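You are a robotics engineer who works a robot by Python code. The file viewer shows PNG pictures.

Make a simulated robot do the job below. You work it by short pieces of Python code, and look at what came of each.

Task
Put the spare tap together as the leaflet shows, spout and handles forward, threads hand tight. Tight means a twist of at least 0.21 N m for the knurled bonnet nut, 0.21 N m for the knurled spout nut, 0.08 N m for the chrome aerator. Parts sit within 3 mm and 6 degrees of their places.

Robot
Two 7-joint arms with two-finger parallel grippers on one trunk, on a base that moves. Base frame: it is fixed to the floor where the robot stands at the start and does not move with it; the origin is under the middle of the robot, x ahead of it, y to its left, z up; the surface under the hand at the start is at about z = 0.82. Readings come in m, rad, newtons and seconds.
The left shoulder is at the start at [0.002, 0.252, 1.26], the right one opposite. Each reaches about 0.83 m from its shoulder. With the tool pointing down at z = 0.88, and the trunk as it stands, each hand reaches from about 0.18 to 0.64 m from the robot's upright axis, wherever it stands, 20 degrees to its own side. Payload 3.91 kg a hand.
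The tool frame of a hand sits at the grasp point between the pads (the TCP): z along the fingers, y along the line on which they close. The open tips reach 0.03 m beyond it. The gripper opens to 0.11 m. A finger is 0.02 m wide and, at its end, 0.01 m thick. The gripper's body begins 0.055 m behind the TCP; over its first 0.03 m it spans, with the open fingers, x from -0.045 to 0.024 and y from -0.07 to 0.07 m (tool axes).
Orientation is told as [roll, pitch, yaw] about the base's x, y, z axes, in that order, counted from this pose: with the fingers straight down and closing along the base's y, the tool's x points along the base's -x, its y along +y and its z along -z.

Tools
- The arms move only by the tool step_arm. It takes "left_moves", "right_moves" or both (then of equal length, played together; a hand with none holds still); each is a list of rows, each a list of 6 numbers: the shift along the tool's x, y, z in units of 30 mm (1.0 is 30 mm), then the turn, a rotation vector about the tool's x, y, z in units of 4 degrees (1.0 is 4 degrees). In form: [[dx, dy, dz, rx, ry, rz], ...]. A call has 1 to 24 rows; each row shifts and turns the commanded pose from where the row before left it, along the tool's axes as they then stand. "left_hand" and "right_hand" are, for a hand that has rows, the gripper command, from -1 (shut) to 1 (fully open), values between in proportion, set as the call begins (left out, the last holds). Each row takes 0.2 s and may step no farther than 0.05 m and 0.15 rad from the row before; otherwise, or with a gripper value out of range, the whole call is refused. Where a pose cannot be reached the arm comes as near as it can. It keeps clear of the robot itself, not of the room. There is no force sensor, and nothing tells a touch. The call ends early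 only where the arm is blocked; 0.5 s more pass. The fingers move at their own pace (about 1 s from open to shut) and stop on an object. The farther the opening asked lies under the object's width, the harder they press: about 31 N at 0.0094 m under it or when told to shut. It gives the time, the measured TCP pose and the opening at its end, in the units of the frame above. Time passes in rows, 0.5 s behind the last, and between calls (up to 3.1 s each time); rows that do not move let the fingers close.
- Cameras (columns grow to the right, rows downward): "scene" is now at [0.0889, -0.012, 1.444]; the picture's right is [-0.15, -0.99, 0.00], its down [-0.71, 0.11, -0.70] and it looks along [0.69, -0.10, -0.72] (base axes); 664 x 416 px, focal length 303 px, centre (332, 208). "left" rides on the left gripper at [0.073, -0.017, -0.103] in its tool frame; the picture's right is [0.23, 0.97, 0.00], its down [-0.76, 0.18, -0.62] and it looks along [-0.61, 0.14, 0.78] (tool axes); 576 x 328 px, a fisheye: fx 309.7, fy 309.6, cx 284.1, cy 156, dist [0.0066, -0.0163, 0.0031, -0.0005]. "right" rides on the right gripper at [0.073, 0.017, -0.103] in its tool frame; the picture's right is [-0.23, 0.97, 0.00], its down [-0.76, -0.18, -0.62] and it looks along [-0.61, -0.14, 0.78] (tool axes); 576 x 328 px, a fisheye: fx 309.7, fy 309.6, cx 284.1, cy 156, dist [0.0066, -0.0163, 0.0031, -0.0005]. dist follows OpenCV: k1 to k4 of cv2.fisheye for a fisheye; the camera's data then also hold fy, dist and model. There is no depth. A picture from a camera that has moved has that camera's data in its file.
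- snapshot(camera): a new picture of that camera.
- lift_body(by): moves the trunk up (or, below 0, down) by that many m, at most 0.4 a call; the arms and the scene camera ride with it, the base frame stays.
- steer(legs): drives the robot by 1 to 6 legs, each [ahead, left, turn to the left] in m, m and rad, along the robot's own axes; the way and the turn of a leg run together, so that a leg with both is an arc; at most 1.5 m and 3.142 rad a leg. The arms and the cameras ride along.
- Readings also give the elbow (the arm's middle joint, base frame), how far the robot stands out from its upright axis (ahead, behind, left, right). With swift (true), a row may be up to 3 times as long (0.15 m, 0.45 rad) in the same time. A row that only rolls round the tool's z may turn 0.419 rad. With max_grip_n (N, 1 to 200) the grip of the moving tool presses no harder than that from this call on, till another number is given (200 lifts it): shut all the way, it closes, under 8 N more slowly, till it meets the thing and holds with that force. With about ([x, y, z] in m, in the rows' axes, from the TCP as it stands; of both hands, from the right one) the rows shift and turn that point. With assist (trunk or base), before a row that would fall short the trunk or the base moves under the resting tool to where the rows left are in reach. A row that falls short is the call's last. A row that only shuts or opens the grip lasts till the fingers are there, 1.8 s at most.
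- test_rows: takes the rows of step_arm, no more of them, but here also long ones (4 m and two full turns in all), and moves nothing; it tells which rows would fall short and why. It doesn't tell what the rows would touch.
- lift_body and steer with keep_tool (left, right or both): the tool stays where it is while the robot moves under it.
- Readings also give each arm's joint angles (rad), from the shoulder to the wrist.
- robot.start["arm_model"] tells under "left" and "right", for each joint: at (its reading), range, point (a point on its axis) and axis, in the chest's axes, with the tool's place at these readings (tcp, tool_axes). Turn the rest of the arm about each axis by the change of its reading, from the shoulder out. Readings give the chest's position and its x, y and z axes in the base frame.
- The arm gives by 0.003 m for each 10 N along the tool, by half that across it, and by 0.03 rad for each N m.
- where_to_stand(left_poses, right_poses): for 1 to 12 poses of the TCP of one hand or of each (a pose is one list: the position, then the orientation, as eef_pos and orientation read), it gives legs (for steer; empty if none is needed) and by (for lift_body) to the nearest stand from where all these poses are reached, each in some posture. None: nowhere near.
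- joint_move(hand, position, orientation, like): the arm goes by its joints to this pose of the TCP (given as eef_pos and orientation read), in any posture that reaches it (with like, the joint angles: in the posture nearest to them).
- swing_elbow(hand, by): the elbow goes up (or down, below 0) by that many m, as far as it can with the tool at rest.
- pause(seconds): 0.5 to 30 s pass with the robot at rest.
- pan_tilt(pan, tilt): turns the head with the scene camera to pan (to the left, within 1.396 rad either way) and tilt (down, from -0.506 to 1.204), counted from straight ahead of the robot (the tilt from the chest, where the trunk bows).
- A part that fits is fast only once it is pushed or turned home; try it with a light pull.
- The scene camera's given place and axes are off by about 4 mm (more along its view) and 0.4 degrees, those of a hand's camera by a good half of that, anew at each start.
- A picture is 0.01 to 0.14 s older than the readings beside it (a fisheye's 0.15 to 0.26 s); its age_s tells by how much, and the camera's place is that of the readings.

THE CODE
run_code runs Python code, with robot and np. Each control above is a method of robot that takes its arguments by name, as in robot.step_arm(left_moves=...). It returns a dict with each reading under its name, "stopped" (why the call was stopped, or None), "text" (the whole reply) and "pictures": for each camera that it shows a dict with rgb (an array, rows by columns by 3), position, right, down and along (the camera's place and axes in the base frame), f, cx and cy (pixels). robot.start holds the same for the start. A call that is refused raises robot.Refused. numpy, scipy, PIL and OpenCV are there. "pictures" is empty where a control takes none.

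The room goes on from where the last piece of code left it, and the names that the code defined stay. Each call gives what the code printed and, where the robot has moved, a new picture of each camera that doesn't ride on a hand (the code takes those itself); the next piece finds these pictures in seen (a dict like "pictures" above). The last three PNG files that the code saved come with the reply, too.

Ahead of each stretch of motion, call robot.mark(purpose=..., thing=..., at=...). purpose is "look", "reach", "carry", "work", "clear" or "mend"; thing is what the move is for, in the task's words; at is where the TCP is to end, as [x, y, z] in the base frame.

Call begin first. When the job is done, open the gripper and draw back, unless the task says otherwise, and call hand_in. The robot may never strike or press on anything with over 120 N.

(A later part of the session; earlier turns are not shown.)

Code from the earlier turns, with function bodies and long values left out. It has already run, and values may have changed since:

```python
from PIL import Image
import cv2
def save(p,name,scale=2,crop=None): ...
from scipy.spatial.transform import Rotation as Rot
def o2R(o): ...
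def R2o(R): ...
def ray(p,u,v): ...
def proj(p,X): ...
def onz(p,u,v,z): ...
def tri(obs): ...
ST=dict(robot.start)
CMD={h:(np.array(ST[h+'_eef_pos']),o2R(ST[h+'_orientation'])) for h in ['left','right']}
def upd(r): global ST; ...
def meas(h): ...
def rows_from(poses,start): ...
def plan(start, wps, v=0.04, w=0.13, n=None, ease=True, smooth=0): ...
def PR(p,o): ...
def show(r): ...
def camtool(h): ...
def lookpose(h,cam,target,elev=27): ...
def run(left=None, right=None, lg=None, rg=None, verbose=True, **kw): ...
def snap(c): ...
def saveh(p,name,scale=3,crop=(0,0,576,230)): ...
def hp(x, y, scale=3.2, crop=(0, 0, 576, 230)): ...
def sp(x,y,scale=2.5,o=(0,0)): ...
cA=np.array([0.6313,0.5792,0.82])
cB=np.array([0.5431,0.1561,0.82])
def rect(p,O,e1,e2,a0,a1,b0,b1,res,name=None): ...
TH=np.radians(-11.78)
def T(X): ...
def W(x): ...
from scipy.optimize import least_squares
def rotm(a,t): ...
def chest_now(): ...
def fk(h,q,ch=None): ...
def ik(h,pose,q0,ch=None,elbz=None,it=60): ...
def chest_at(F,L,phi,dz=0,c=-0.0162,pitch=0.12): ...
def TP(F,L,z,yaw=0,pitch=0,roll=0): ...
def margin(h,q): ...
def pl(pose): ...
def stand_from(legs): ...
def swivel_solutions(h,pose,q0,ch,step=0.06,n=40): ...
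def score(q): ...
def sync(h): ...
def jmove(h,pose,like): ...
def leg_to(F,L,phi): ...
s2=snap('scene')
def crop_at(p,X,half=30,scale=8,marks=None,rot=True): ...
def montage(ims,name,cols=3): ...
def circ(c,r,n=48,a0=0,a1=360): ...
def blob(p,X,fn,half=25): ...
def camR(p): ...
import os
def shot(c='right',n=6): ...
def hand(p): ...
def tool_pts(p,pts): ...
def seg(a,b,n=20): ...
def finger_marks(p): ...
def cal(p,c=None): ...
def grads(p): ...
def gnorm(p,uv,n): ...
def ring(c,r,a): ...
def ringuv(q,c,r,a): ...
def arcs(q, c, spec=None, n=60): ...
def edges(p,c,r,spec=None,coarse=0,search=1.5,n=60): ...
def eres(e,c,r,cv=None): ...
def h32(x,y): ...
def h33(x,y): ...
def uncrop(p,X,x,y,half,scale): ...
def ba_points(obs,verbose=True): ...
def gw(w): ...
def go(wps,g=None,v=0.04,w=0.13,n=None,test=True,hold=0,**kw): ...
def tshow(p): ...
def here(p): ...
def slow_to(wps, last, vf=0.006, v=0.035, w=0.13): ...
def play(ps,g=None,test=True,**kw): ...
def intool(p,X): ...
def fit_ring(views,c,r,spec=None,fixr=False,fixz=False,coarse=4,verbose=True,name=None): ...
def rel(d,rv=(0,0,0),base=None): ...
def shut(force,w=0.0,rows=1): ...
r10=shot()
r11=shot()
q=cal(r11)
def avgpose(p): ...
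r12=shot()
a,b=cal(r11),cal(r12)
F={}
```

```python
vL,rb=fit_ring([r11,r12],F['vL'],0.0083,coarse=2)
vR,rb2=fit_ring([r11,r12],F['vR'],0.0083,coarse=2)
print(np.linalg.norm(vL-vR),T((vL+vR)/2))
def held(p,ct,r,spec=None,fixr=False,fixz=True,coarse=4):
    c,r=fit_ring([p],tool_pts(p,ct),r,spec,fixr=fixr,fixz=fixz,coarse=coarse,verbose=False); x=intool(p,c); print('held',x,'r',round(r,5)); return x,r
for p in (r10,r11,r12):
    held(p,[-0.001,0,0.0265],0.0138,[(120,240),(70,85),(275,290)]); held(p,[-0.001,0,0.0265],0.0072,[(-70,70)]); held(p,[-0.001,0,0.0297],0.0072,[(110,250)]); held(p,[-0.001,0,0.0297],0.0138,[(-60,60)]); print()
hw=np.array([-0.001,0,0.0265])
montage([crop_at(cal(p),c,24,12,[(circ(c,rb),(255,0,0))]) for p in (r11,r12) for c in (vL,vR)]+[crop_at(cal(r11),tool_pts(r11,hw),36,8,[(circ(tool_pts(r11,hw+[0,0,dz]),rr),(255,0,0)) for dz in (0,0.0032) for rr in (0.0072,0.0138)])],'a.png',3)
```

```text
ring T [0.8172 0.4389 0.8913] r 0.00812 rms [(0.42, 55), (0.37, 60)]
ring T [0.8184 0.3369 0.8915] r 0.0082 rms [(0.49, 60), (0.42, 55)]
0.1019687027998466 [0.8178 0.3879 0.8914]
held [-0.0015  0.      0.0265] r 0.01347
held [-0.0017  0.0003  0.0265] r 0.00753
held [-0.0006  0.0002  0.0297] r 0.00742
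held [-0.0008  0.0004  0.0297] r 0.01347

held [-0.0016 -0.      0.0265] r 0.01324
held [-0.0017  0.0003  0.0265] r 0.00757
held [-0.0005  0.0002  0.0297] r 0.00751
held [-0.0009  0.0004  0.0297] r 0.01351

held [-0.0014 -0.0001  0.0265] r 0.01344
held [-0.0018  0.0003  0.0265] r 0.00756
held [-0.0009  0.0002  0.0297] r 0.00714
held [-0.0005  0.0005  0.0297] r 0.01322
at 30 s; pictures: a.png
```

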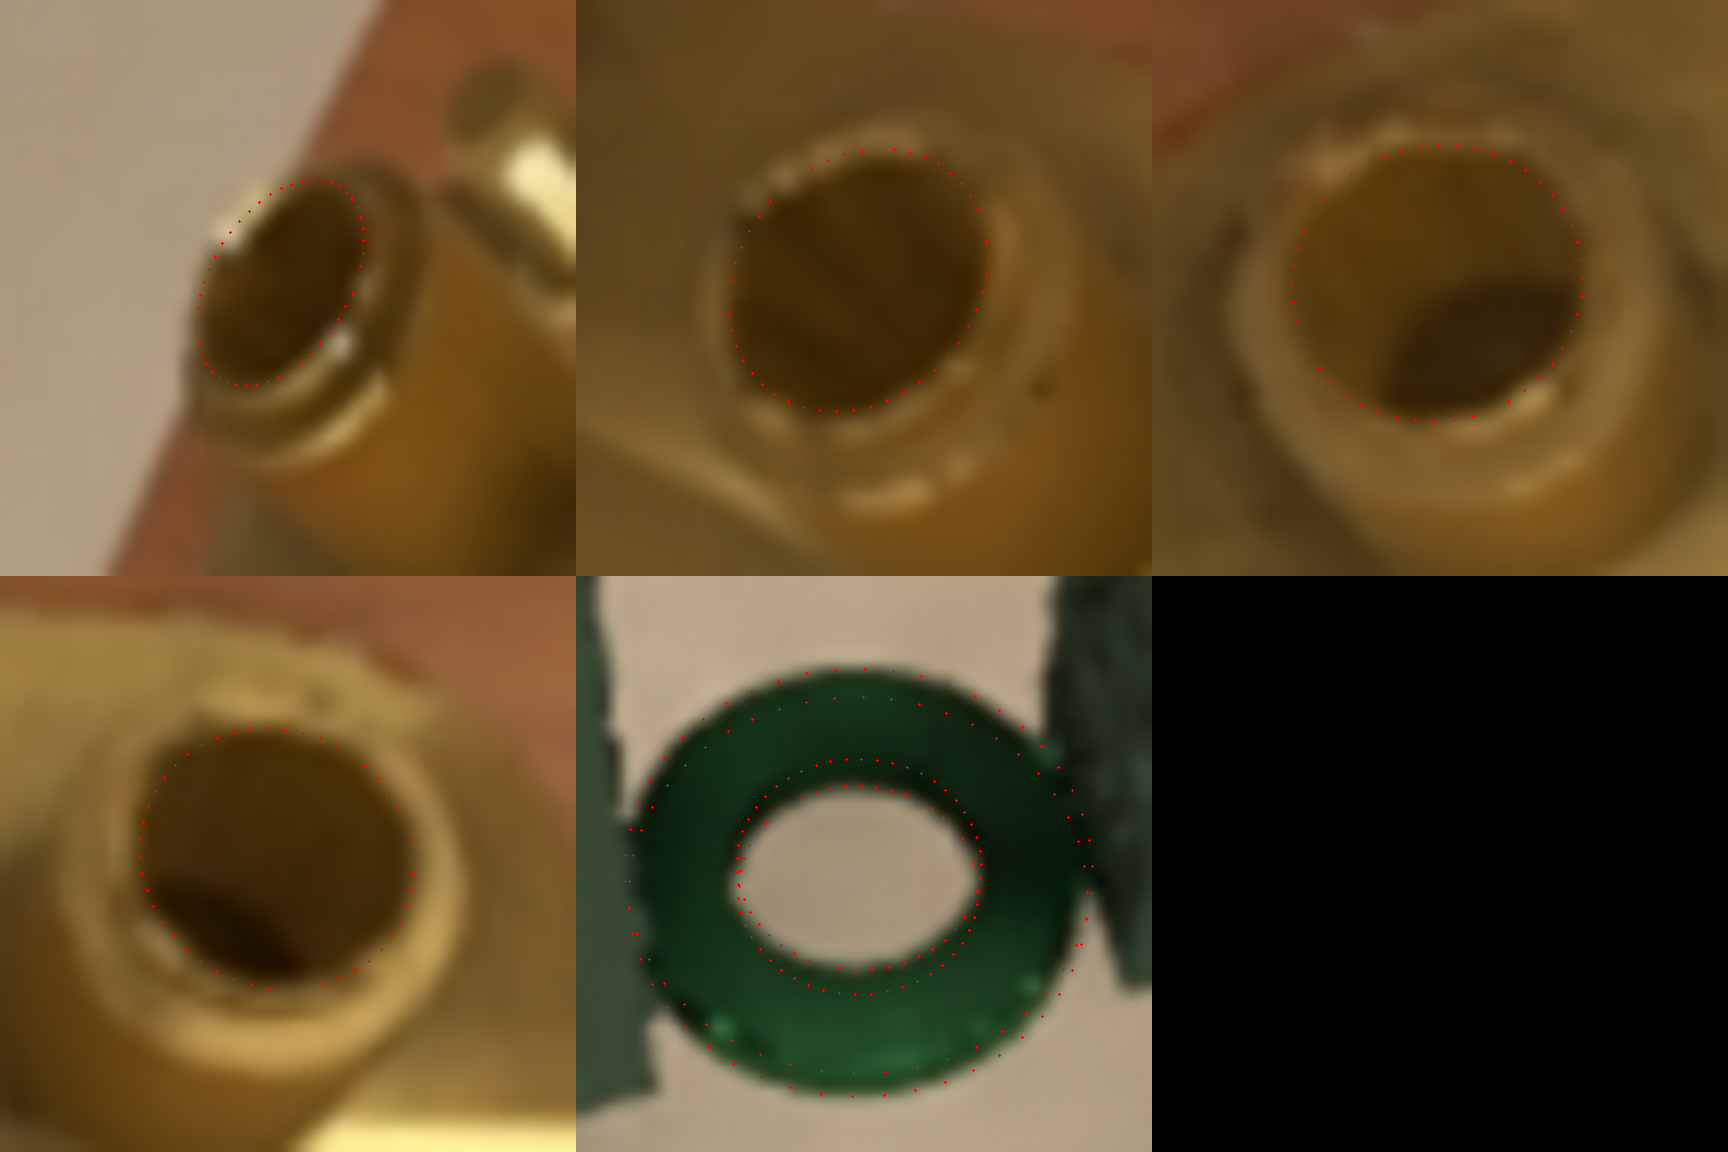

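```python
TAP=dict(c=(vL+vR)/2,yaw=np.radians(0.5))   # c: post axis at the height of the valve rims
SP=0.051
def tap_pt(tap,f,l,dz):
    a=tap['yaw']+TH; return tap['c']+np.array([f*np.cos(a)-l*np.sin(a),f*np.sin(a)+l*np.cos(a),dz])
def fit_tap(p,rings,tap=None,coarse=5,zsig=0.002,verbose=True):
    # rings: (f,l,dz,r,spec)
    tap=dict(tap or TAP); c0=tap['c'].copy(); y0=tap['yaw']
    for it in range(3):
        E=[edges(p,tap_pt(tap,*g[:3]),g[3],g[4],coarse if it==0 else 0,search=1.5) for g in rings]
        def res(x):
            t=dict(c=x[:3],yaw=x[3])
            return np.r_[np.concatenate([eres(e,tap_pt(t,*g[:3]),g[3]) for e,g in zip(E,rings)]),(x[2]-c0[2])/zsig,(x[3]-y0)/0.004]
        so=least_squares(res,np.r_[tap['c'],tap['yaw']],x_scale=0.001,loss='soft_l1',f_scale=0.3); tap=dict(c=so.x[:3],yaw=so.x[3])
    if verbose: print('tap T',T(tap['c']),'yaw',round(np.degrees(tap['yaw']),2),'rms',[(round(float(np.sqrt(np.mean(eres(e,tap_pt(tap,*g[:3]),g[3])**2))),2),len(e['a'])) for e,g in zip(E,rings)])
    return tap
BORES=[(0,SP,0,0.0082,None),(0,-SP,0,0.0082,None)]
t12=fit_tap(r12,BORES); t11=fit_tap(r11,BORES)
hw=np.array([-0.0012,0.0002,0.0297])
d=intool(r12,t12['c'])-hw; print('gap',d)
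def down(dz,base=None):
    p,R=base or CMD['right']; return p-np.array([0,0,dz]),R
goal=T(CMD['right'][0])+T(hand(r12)[1]@d); print(goal)
g1=(W([goal[0],goal[1],0.962]),CMD['right'][1])
play(slow_to([g1],down(0.013,g1),vf=0.007,v=0.02))
r13=shot(); tshow(r13); t13=fit_tap(r13,BORES); print('gap',intool(r13,t13['c'])-hw); saveh(r13,'a.png',3.2)
```

```text
tap T [0.8181 0.3879 0.8913] yaw 0.82 rms [(0.35, 60), (0.35, 58)]
tap T [0.8177 0.3882 0.8911] yaw 0.64 rms [(0.44, 56), (0.35, 60)]
gap [ 0.0026 -0.0055  0.0633]
[0.8178 0.3873 0.9217]
t 31.6 T [0.817  0.3883 0.9503] w 0.0268 q [ 0.86  0.83 -0.49  1.25  0.95 -1.74  0.94] elbT [0.641 0.136 1.1  ]
hand T [0.8188 0.3893 0.9485] rpy [0.03 0.08 5.19] vs cmd mm [ 1.   2.  -0.5] deg [0.02 0.08 0.19]
tap T [0.8187 0.3892 0.8907] yaw 0.92 rms [(0.42, 58), (0.34, 60)]
gap [ 0.0013 -0.0002  0.0281]
at 32 s; pictures: scene, a.png
```

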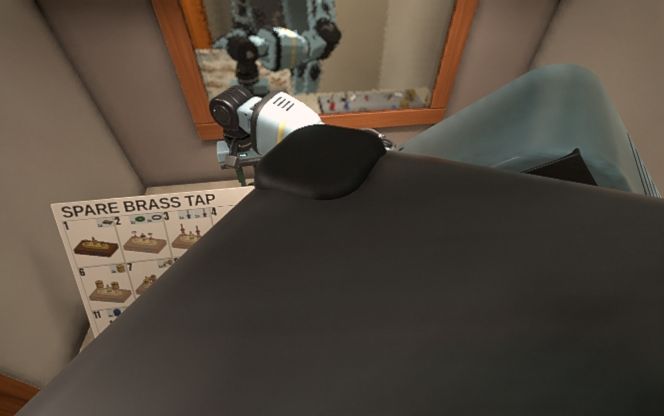

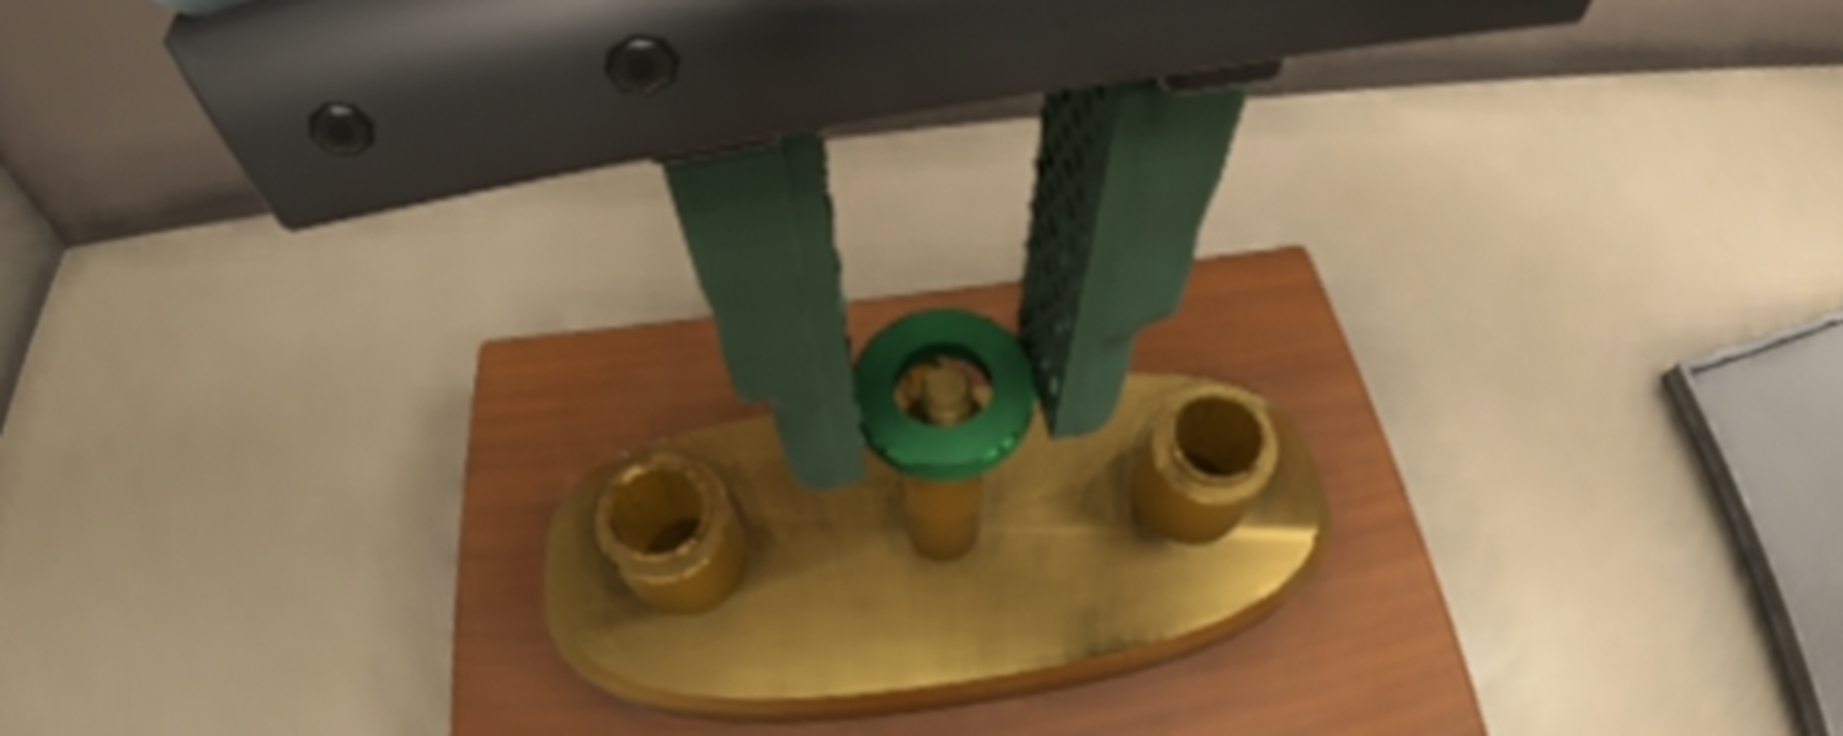

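```python
def tapmarks(t,rings,col=(255,0,0)): return [(circ(tap_pt(t,*g[:3]),g[3],36),col) for g in rings]
M=[(0,0,0.0322,0.0033),(0,0,0.0205,0.0066),(0,0,-0.0245,0.0066)]+[(0,s*SP,dz,r) for s in(1,-1) for dz,r in [(0,0.0082),(0,0.0102),(-0.004,0.0125),(-0.0245,0.0125)]]
montage([crop_at(cal(p),tap_pt(t,0,l,dz),40,7,tapmarks(t,M)) for p,t in ((r11,t11),(r13,t13)) for l,dz in ((SP,-0.008),(0,0.003),(-SP,-0.008))],'a.png',3)
```

```text
at 32 s; pictures: a.png
```

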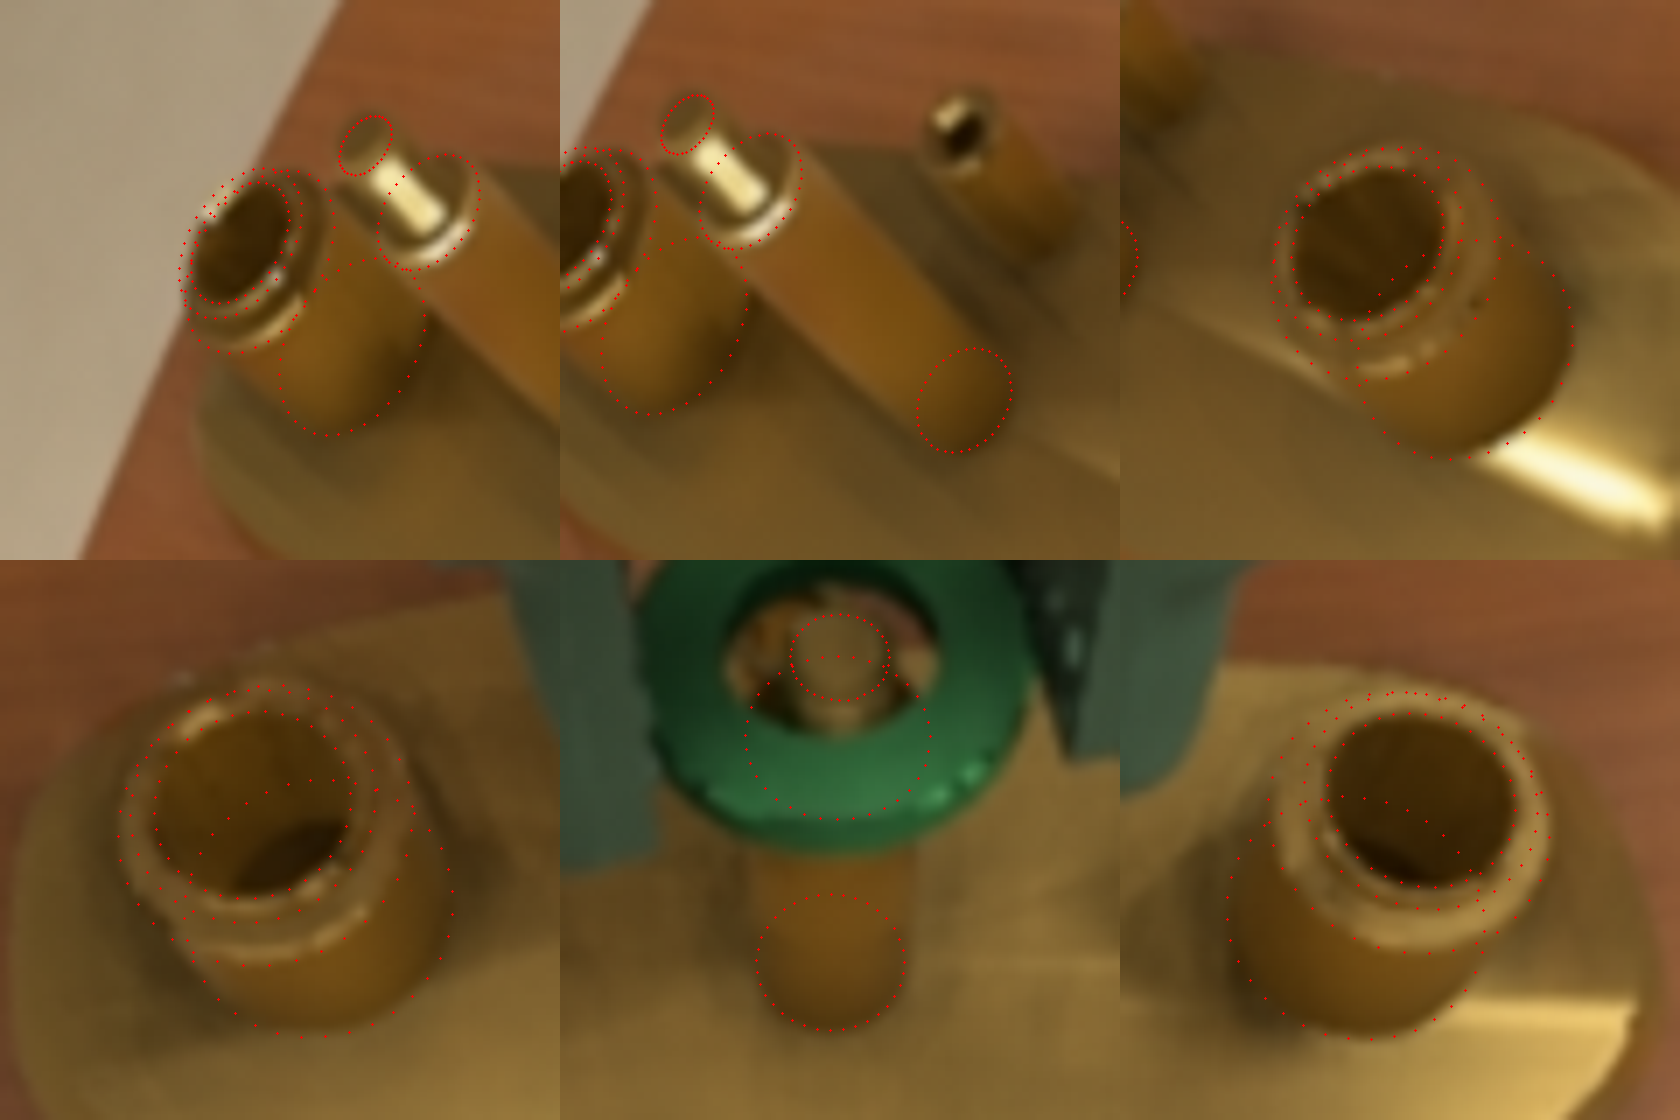

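```python
TAP=dict(c=(t11['c']+t12['c']+t13['c'])/3,yaw=np.radians(0.8))
g=rel([0.0013,-0.0002,0])
play([down(dz,g) for dz in (0.001,0.004,0.008,0.014,0.024,0.036,0.046,0.0505,0.052)])
r14=shot(); tshow(r14); t14=fit_tap(r14,BORES); print('gap',intool(r14,tap_pt(t14,0,0,-0.0245))-hw); saveh(r14,'a.png',3.2)
```

```text
t 33.6 T [0.8153 0.3877 0.9013] w 0.0267 q [ 0.81  0.8  -0.5   1.19  0.91 -1.64  0.92] elbT [0.633 0.141 1.088]
hand T [0.8165 0.3874 0.9   ] rpy [ 0.03 -0.05  5.12] vs cmd mm [0.  0.4 3. ] deg [ 0.04 -0.04  0.12]
tap T [0.8191 0.388  0.8904] yaw 0.95 rms [(0.35, 55), (0.39, 59)]
gap [-0.0014  0.0001  0.0044]
at 34 s; pictures: scene, a.png
```

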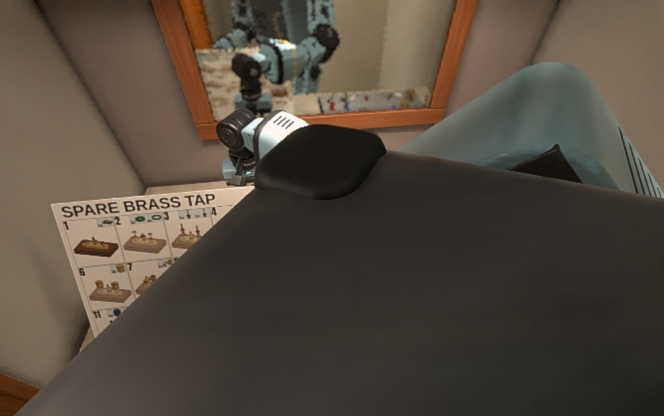

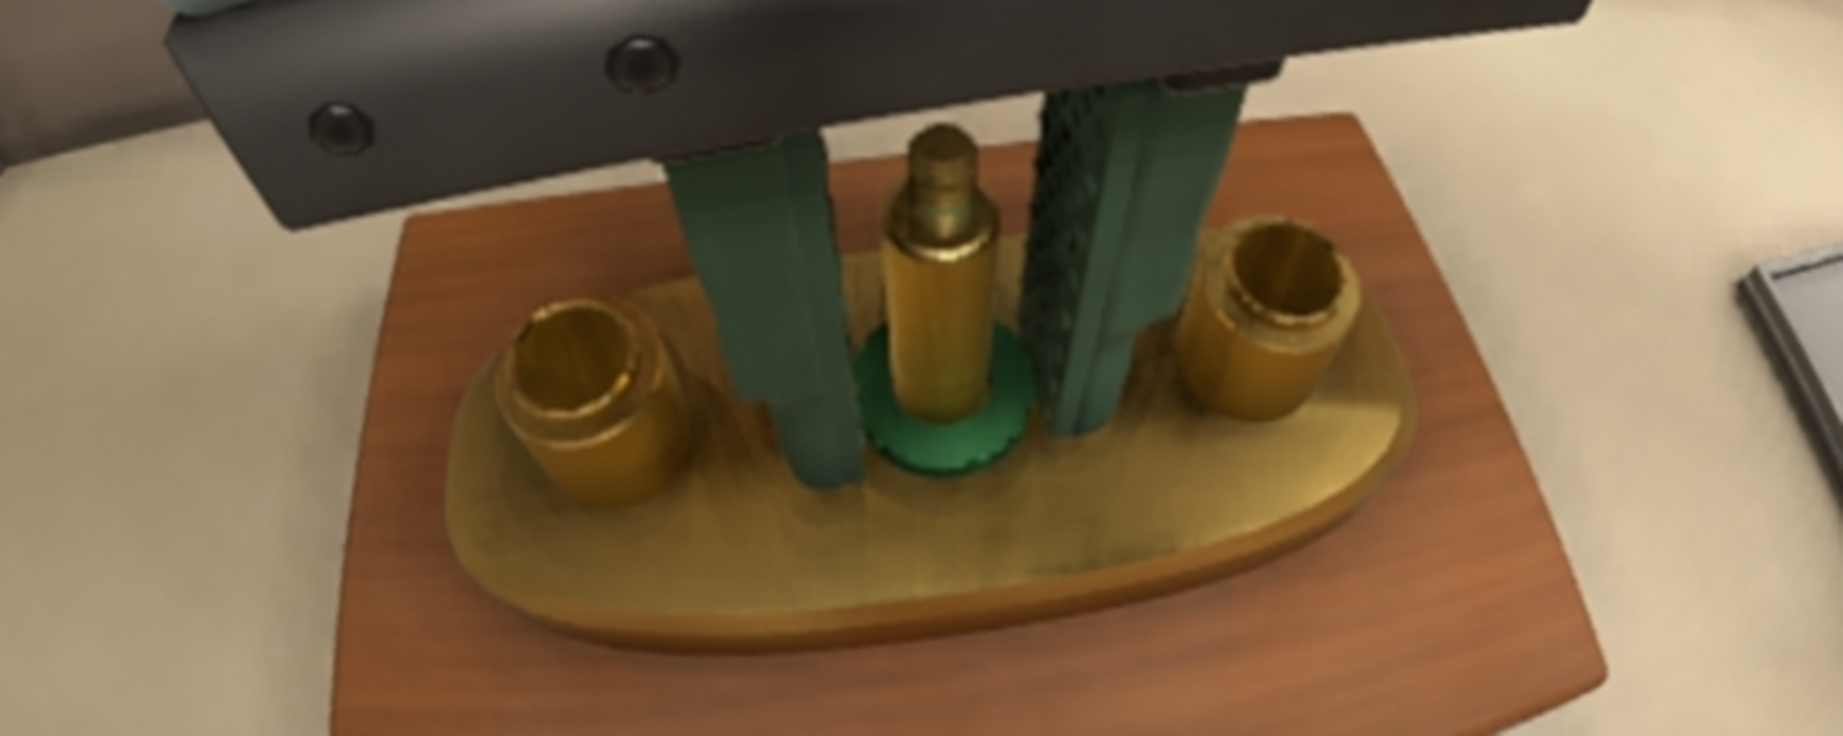

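```python
hw2=np.array([-0.0012,0.0002,0.0265])
wm=lambda p:[(circ(tool_pts(p,hw2+[0,0,dz]),rr),(0,255,255)) for dz in (0,0.0032) for rr in (0.0072,0.0135)]
montage([crop_at(cal(r14),tap_pt(t14,0,l,dz),45,7,tapmarks(t14,M)+wm(r14)) for l,dz in ((SP,-0.01),(0,-0.018),(-SP,-0.01))]+[crop_at(cal(r14),tap_pt(t14,0,0,0.02),45,7,tapmarks(t14,M)),crop_at(cal(r14),tap_pt(t14,0,0,-0.018),45,7),crop_at(cal(r13),tool_pts(r13,hw2),45,7,wm(r13))],'a.png',3)
print(T(CMD['right'][0]),T(fk('right',ST['right_joint angles'])[0]))
```

```text
[0.8165 0.387  0.897 ] [0.8169 0.3856 0.9011]
at 34 s; pictures: a.png
```

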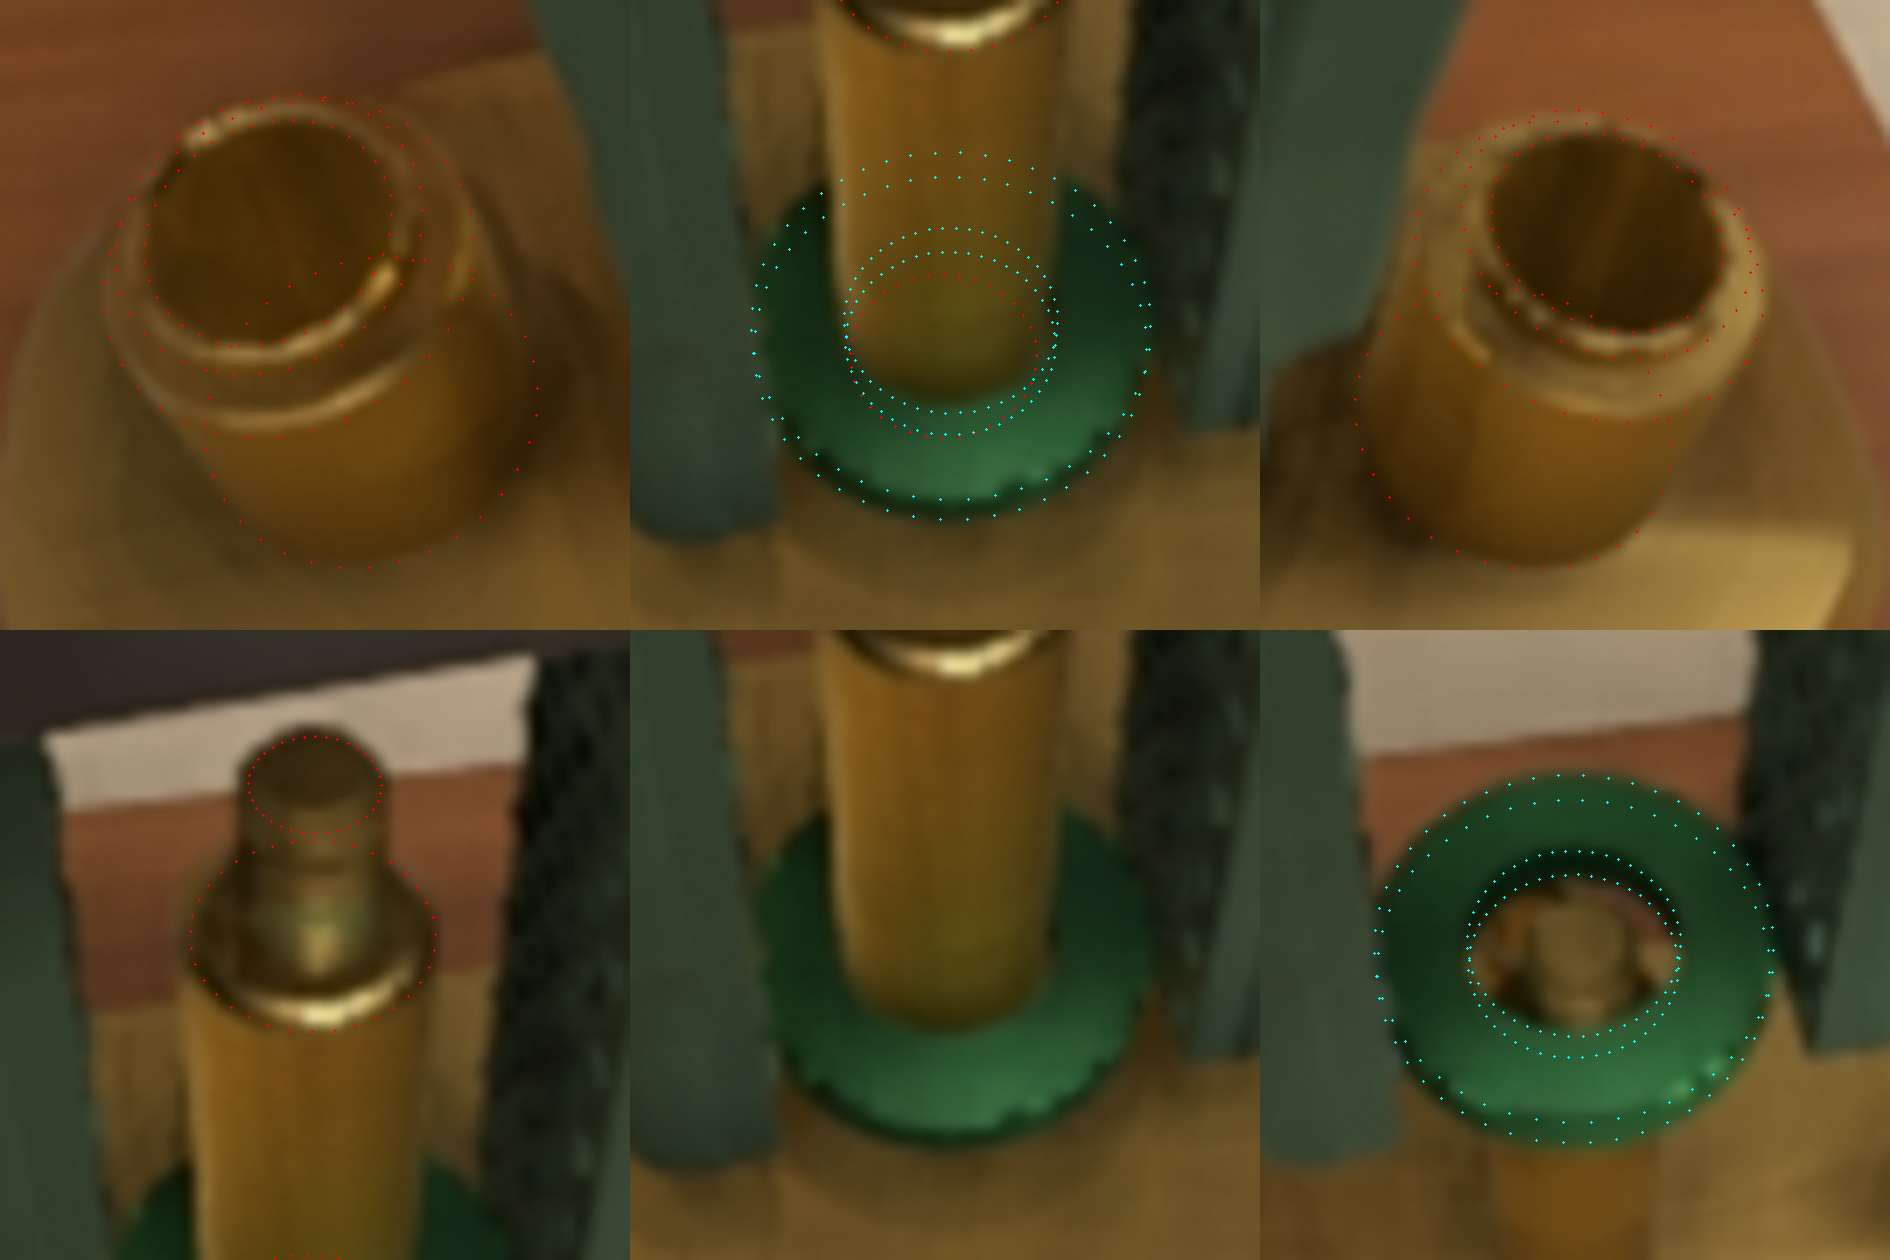

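```python
s14=shot('scene')
pts=[cA,cB,W([0.652,0.264,1.083]),W([0.652,0.696,1.083])]
print([proj(s14,x) for x in pts])
a=np.array(Image.fromarray(s14['rgb']).crop((20,60,420,300)).resize((1600,960),Image.BICUBIC))
for x in list(seg(pts[2],pts[3],30)):
    u,v=(proj(s14,x)-[20,60])*4; cv2.circle(a,(int(u),int(v)),2,(255,0,0),-1)
Image.fromarray(a).save('a.png')
def card_clear(q,ch=None):
    p,R,P_,_=fk('right',q,ch); A,B,S_=T(P_[3]),T(P_[5]),T(P_[1])
    C=np.r_[seg([0.652,0.264,1.083],[0.652,0.696,1.083],40),seg([0.5,0.264,0.82],[0.652,0.264,1.083],30)]
    f=np.linalg.norm(seg(A,B,30)[:,None]-C[None],axis=2); u=np.linalg.norm(seg(S_,A,30)[:,None]-C[None],axis=2)
    return round(f.min(),3),round(np.unravel_index(f.argmin(),f.shape)[0]/29,2),round(u.min(),3)
print(card_clear(ST['right_joint angles']),card_clear(r13['q']),card_clear(r12['q']))
for ez in (1.1,1.13,1.16,1.19,1.22):
    q,e=ik('right',CMD['right'],ST['right_joint angles'],elbz=ez); print(ez,np.round(q,2),T(fk('right',q)[2][3]),card_clear(q))
print(os.listdir('pics')[:50])
```

```text
[array([ 96.2968, 350.6716]), array([314.7223, 320.8182]), array([300.3812, 178.8405]), array([ 45.3478, 201.9359])]
(np.float64(0.06), np.float64(0.38), np.float64(0.127)) (np.float64(0.074), np.float64(0.34), np.float64(0.13)) (np.float64(0.086), np.float64(0.31), np.float64(0.127))
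1.1 [ 0.85  0.83 -0.62  1.18  0.99 -1.58  0.95] [0.6387 0.1351 1.1   ] (np.float64(0.065), np.float64(0.38), np.float64(0.131))
1.13 [ 0.98  0.92 -0.91  1.18  1.17 -1.47  1.01] [0.6533 0.1286 1.13  ] (np.float64(0.08), np.float64(0.38), np.float64(0.143))
1.16 [ 1.14  0.97 -1.22  1.18  1.34 -1.35  1.05] [0.6643 0.1285 1.16  ] (np.float64(0.093), np.float64(0.41), np.float64(0.156))
1.19 [ 1.34  0.99 -1.56  1.18  1.5  -1.24  1.07] [0.6722 0.1343 1.19  ] (np.float64(0.106), np.float64(0.41), np.float64(0.169))
1.22 [ 1.54  0.98 -1.91  1.18  1.68 -1.11  1.07] [0.6767 0.146  1.22  ] (np.float64(0.117), np.float64(0.45), np.float64(0.182))
['001_scene.png', '090_scene.png', '139_right.png', '093_right.json', '078_right.png', '053_scene.png', '104_right.json', '056_right.png', '112_right.json', '098_scene.json', '057_scene.png', '092_right.png', '004_right.png', '046_scene.json', '132_right.json', '086_right.json', '101_right.png', '056_right.json', '137_right.json', '140_right.json', '058_right.png', '049_right.json', '097_right.png', '095_right.png', '107_scene.json', '141_right.png', '009_scene.png', '004_right.json', '079_right.png', '094_right.json', '062_right.png', '000_scene.png', '130_right.json', '105_right.png', '119_right.png', '129_right.png', '145_scene.json', '053_scene.json', '094_right.png', '031_scene.json', '010_scene.png', '101_right.json', '095_right.json', '039_scene.png', '000_left.json', '103_right.png', '147_scene.json', '147_scene.png', '006_scene.png', '070_right.json']
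at 34 s; pictures: a.png
```

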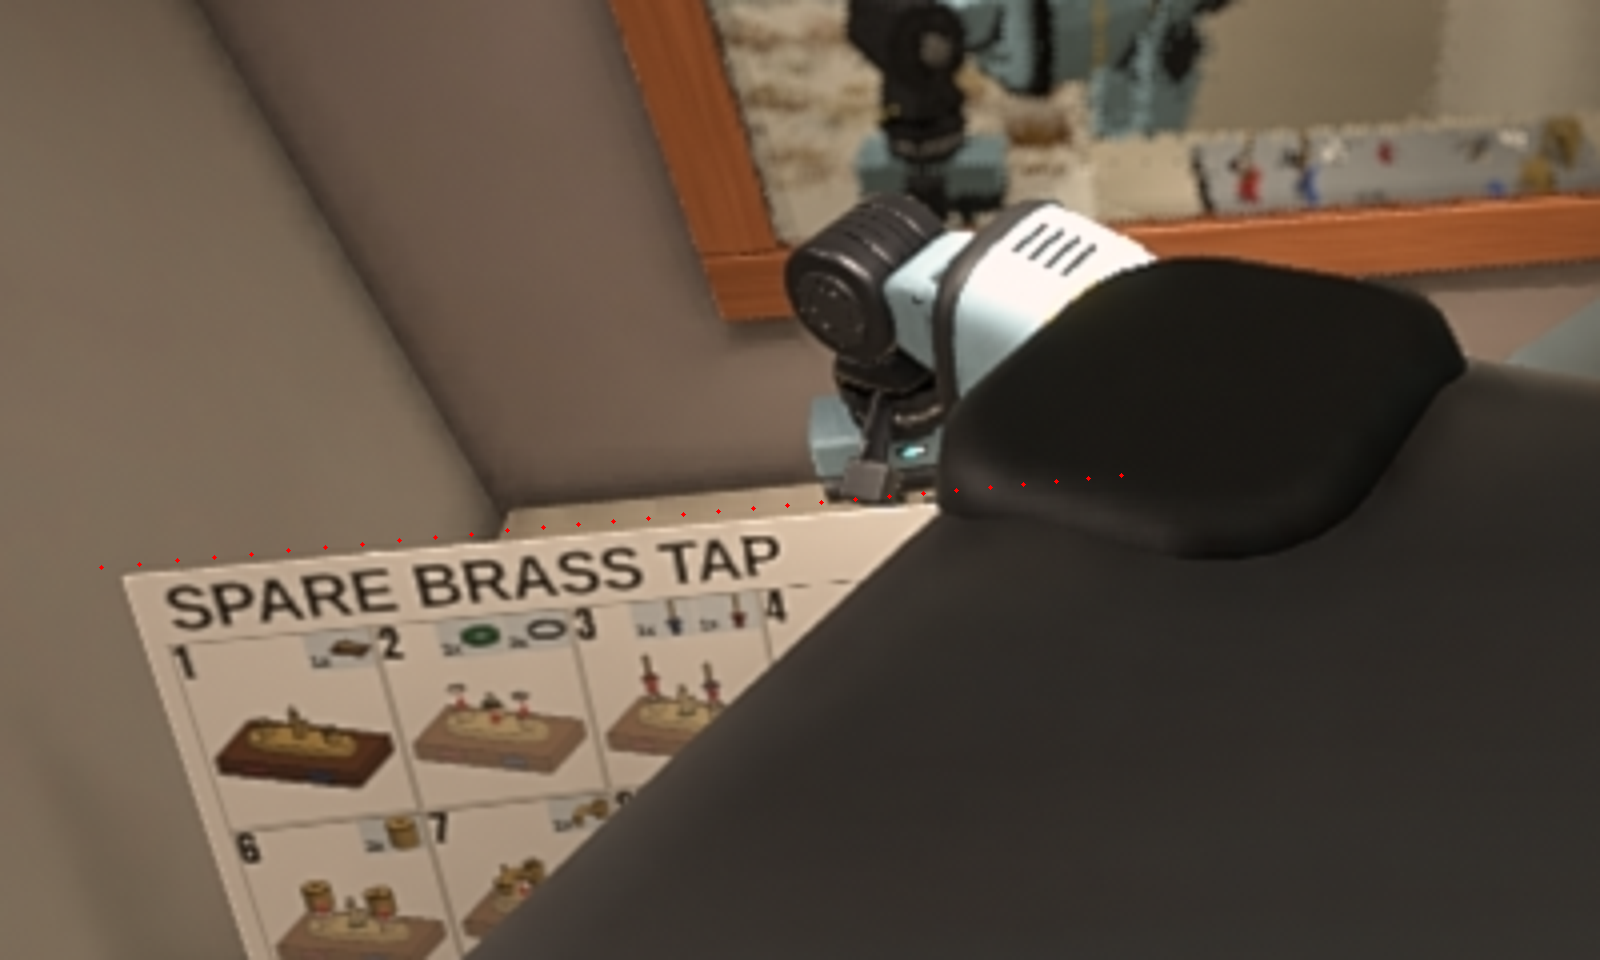

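```python
r=upd(robot.swing_elbow(hand='right',by=0.09)); print(r['text'])
print(card_clear(ST['right_joint angles']))
r15=shot(); tshow(r15); t15=fit_tap(r15,BORES); print('gap',intool(r15,tap_pt(t15,0,0,-0.0245))-hw); saveh(r15,'a.png',3.2)
```

```text
t: 35.3
left_eef_pos: [0.3663, 0.4564, 0.7534]
left_orientation: [-0.601, 0.219, 1.103]
left_width: 0.1098
left_joint angles: [0.089, 0.267, -0.583, 1.752, -2.407, 1.21, -2.217]
left_elbow: [-0.0169, 0.4867, 0.9355]
right_eef_pos: [0.8774, 0.2131, 0.9013]
right_orientation: [0.0, -0.001, -0.117]
right_width: 0.0267
right_joint angles: [1.234, 0.995, -1.37, 1.189, 1.41, -1.309, 1.059]
right_elbow: [0.6812, -0.0117, 1.1768]
trunk travel left (down, up): [-0.514, 0.0]
robot x, y, heading: [0.1917, 0.239, 0.757]
stands out: [0.543, 0.28, 0.396, 0.583]
chest position: [0.1771, 0.2233, 1.2627]
chest axes: [[0.7242, 0.6792, -0.1193], [-0.6841, 0.7294, -0.0003], [0.0868, 0.0818, 0.9929]]
head pan, tilt: [-1.1, 0.799]
(np.float64(0.101), np.float64(0.41), np.float64(0.165))
hand T [0.8167 0.3874 0.9001] rpy [ 0.01 -0.01  5.14] vs cmd mm [0.1 0.4 3.1] deg [ 0.01 -0.01  0.14]
tap T [0.8192 0.388  0.8919] yaw 1.02 rms [(0.35, 56), (0.4, 60)]
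gap [-0.0014  0.0002  0.0031]
at 35 s; pictures: scene, a.png
```

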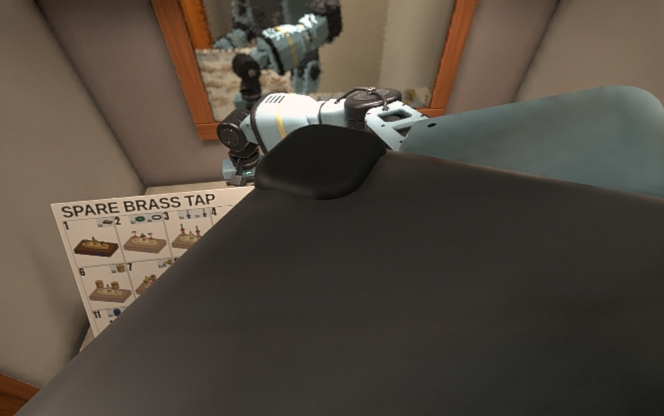

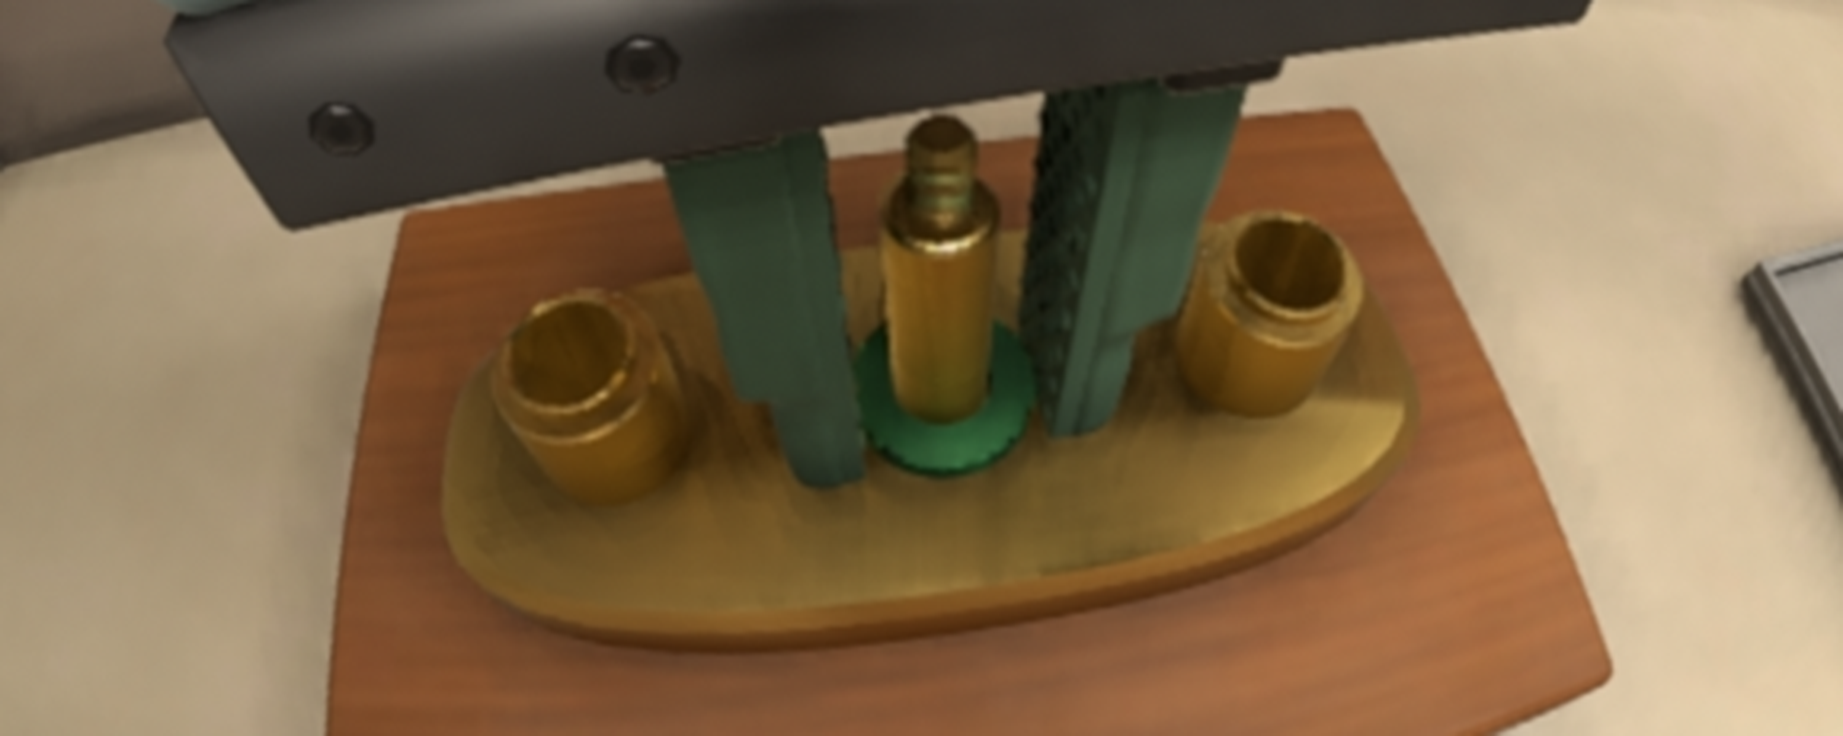

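```python
robot.mark(purpose='clear',thing='green washer',at=[float(x) for x in W([0.817,0.388,0.975])])
g=down(-0.0028)
play([g,g],g=0.037,test=False)
r16=shot(); tshow(r16); t16=fit_tap(r16,BORES); print('gap',intool(r16,tap_pt(t16,0,0,-0.0245))-hw); saveh(r16,'a.png',3.2)
```

```text
t 36.0 T [0.8164 0.3872 0.903 ] w 0.0364 q [ 1.24  1.   -1.37  1.2   1.41 -1.31  1.06] elbT [0.669 0.129 1.175]
hand T [0.8158 0.3874 0.9013] rpy [ 0.07 -0.02  5.07] vs cmd mm [-0.7  0.5  1.5] deg [ 0.07 -0.01  0.07]
tap T [0.8183 0.3886 0.8925] yaw 0.83 rms [(0.24, 60), (0.38, 59)]
gap [-0.0014  0.0007  0.0036]
at 36 s; pictures: scene, a.png
```

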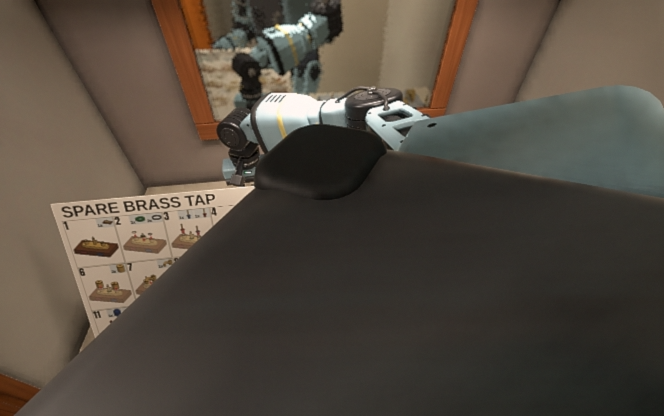

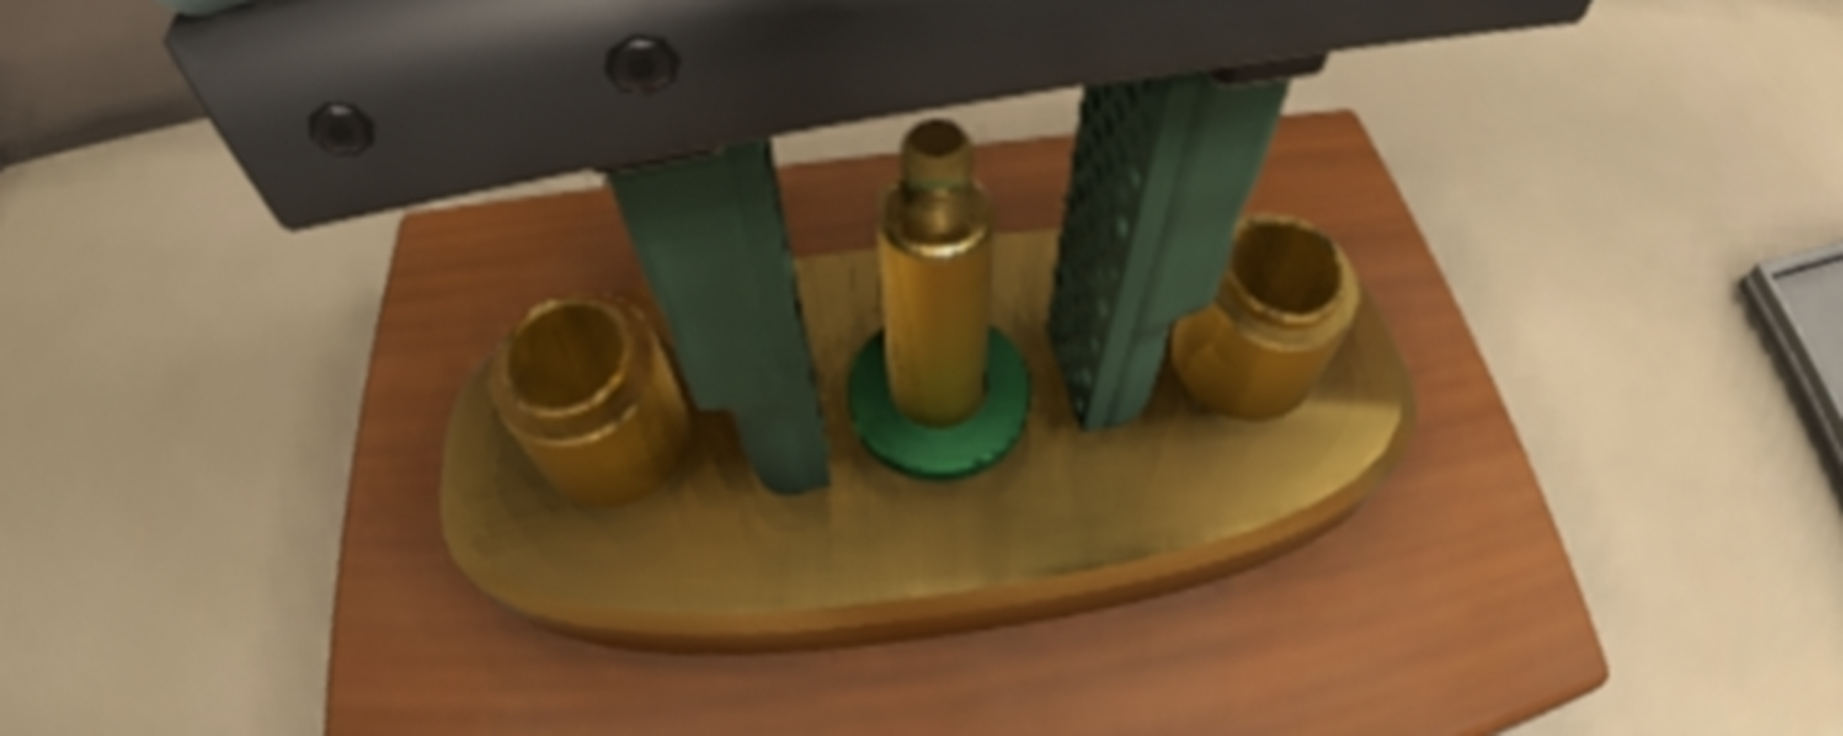

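```python
r17=shot(); print(ST['t'],r17['age_s']); tshow(r17); t17=fit_tap(r17,BORES); print('gap',intool(r17,tap_pt(t17,0,0,-0.0245))-hw)
for spc in ([(70,140),(220,290)],[(-60,60)]):
    c,rr=fit_ring([r17],tap_pt(t17,0,0,-0.0195 if spc[0][0]>0 else -0.0225),0.0138,spc,fixz=True,coarse=3); print(T(c-t17['c']),intool(r17,c))
X=tool_pts(r17,[0,0,0.02])
montage([crop_at(cal(r17),tool_pts(r17,[0,s*0.02,0.022]),36,12,[(finger_marks(r17),(255,0,0))]) for s in (1,-1)],'a.png')
```

```text
36.0 0.239
hand T [0.8158 0.3874 0.9013] rpy [ 0.07 -0.02  5.07] vs cmd mm [-0.7  0.5  1.5] deg [ 0.07 -0.01  0.07]
tap T [0.8183 0.3886 0.8925] yaw 0.84 rms [(0.25, 60), (0.38, 59)]
gap [-0.0013  0.0007  0.0036]
ring T [0.8178 0.3884 0.873 ] r 0.01375 rms [(0.39, 24)]
[-0.0006 -0.0002 -0.0195] [-0.002   0.0008  0.0283]
ring T [0.82  0.388 0.87 ] r 0.01471 rms [(0.35, 18)]
[ 0.0017 -0.0006 -0.0225] [-0.0042  0.0001  0.0313]
at 36 s; pictures: a.png
```

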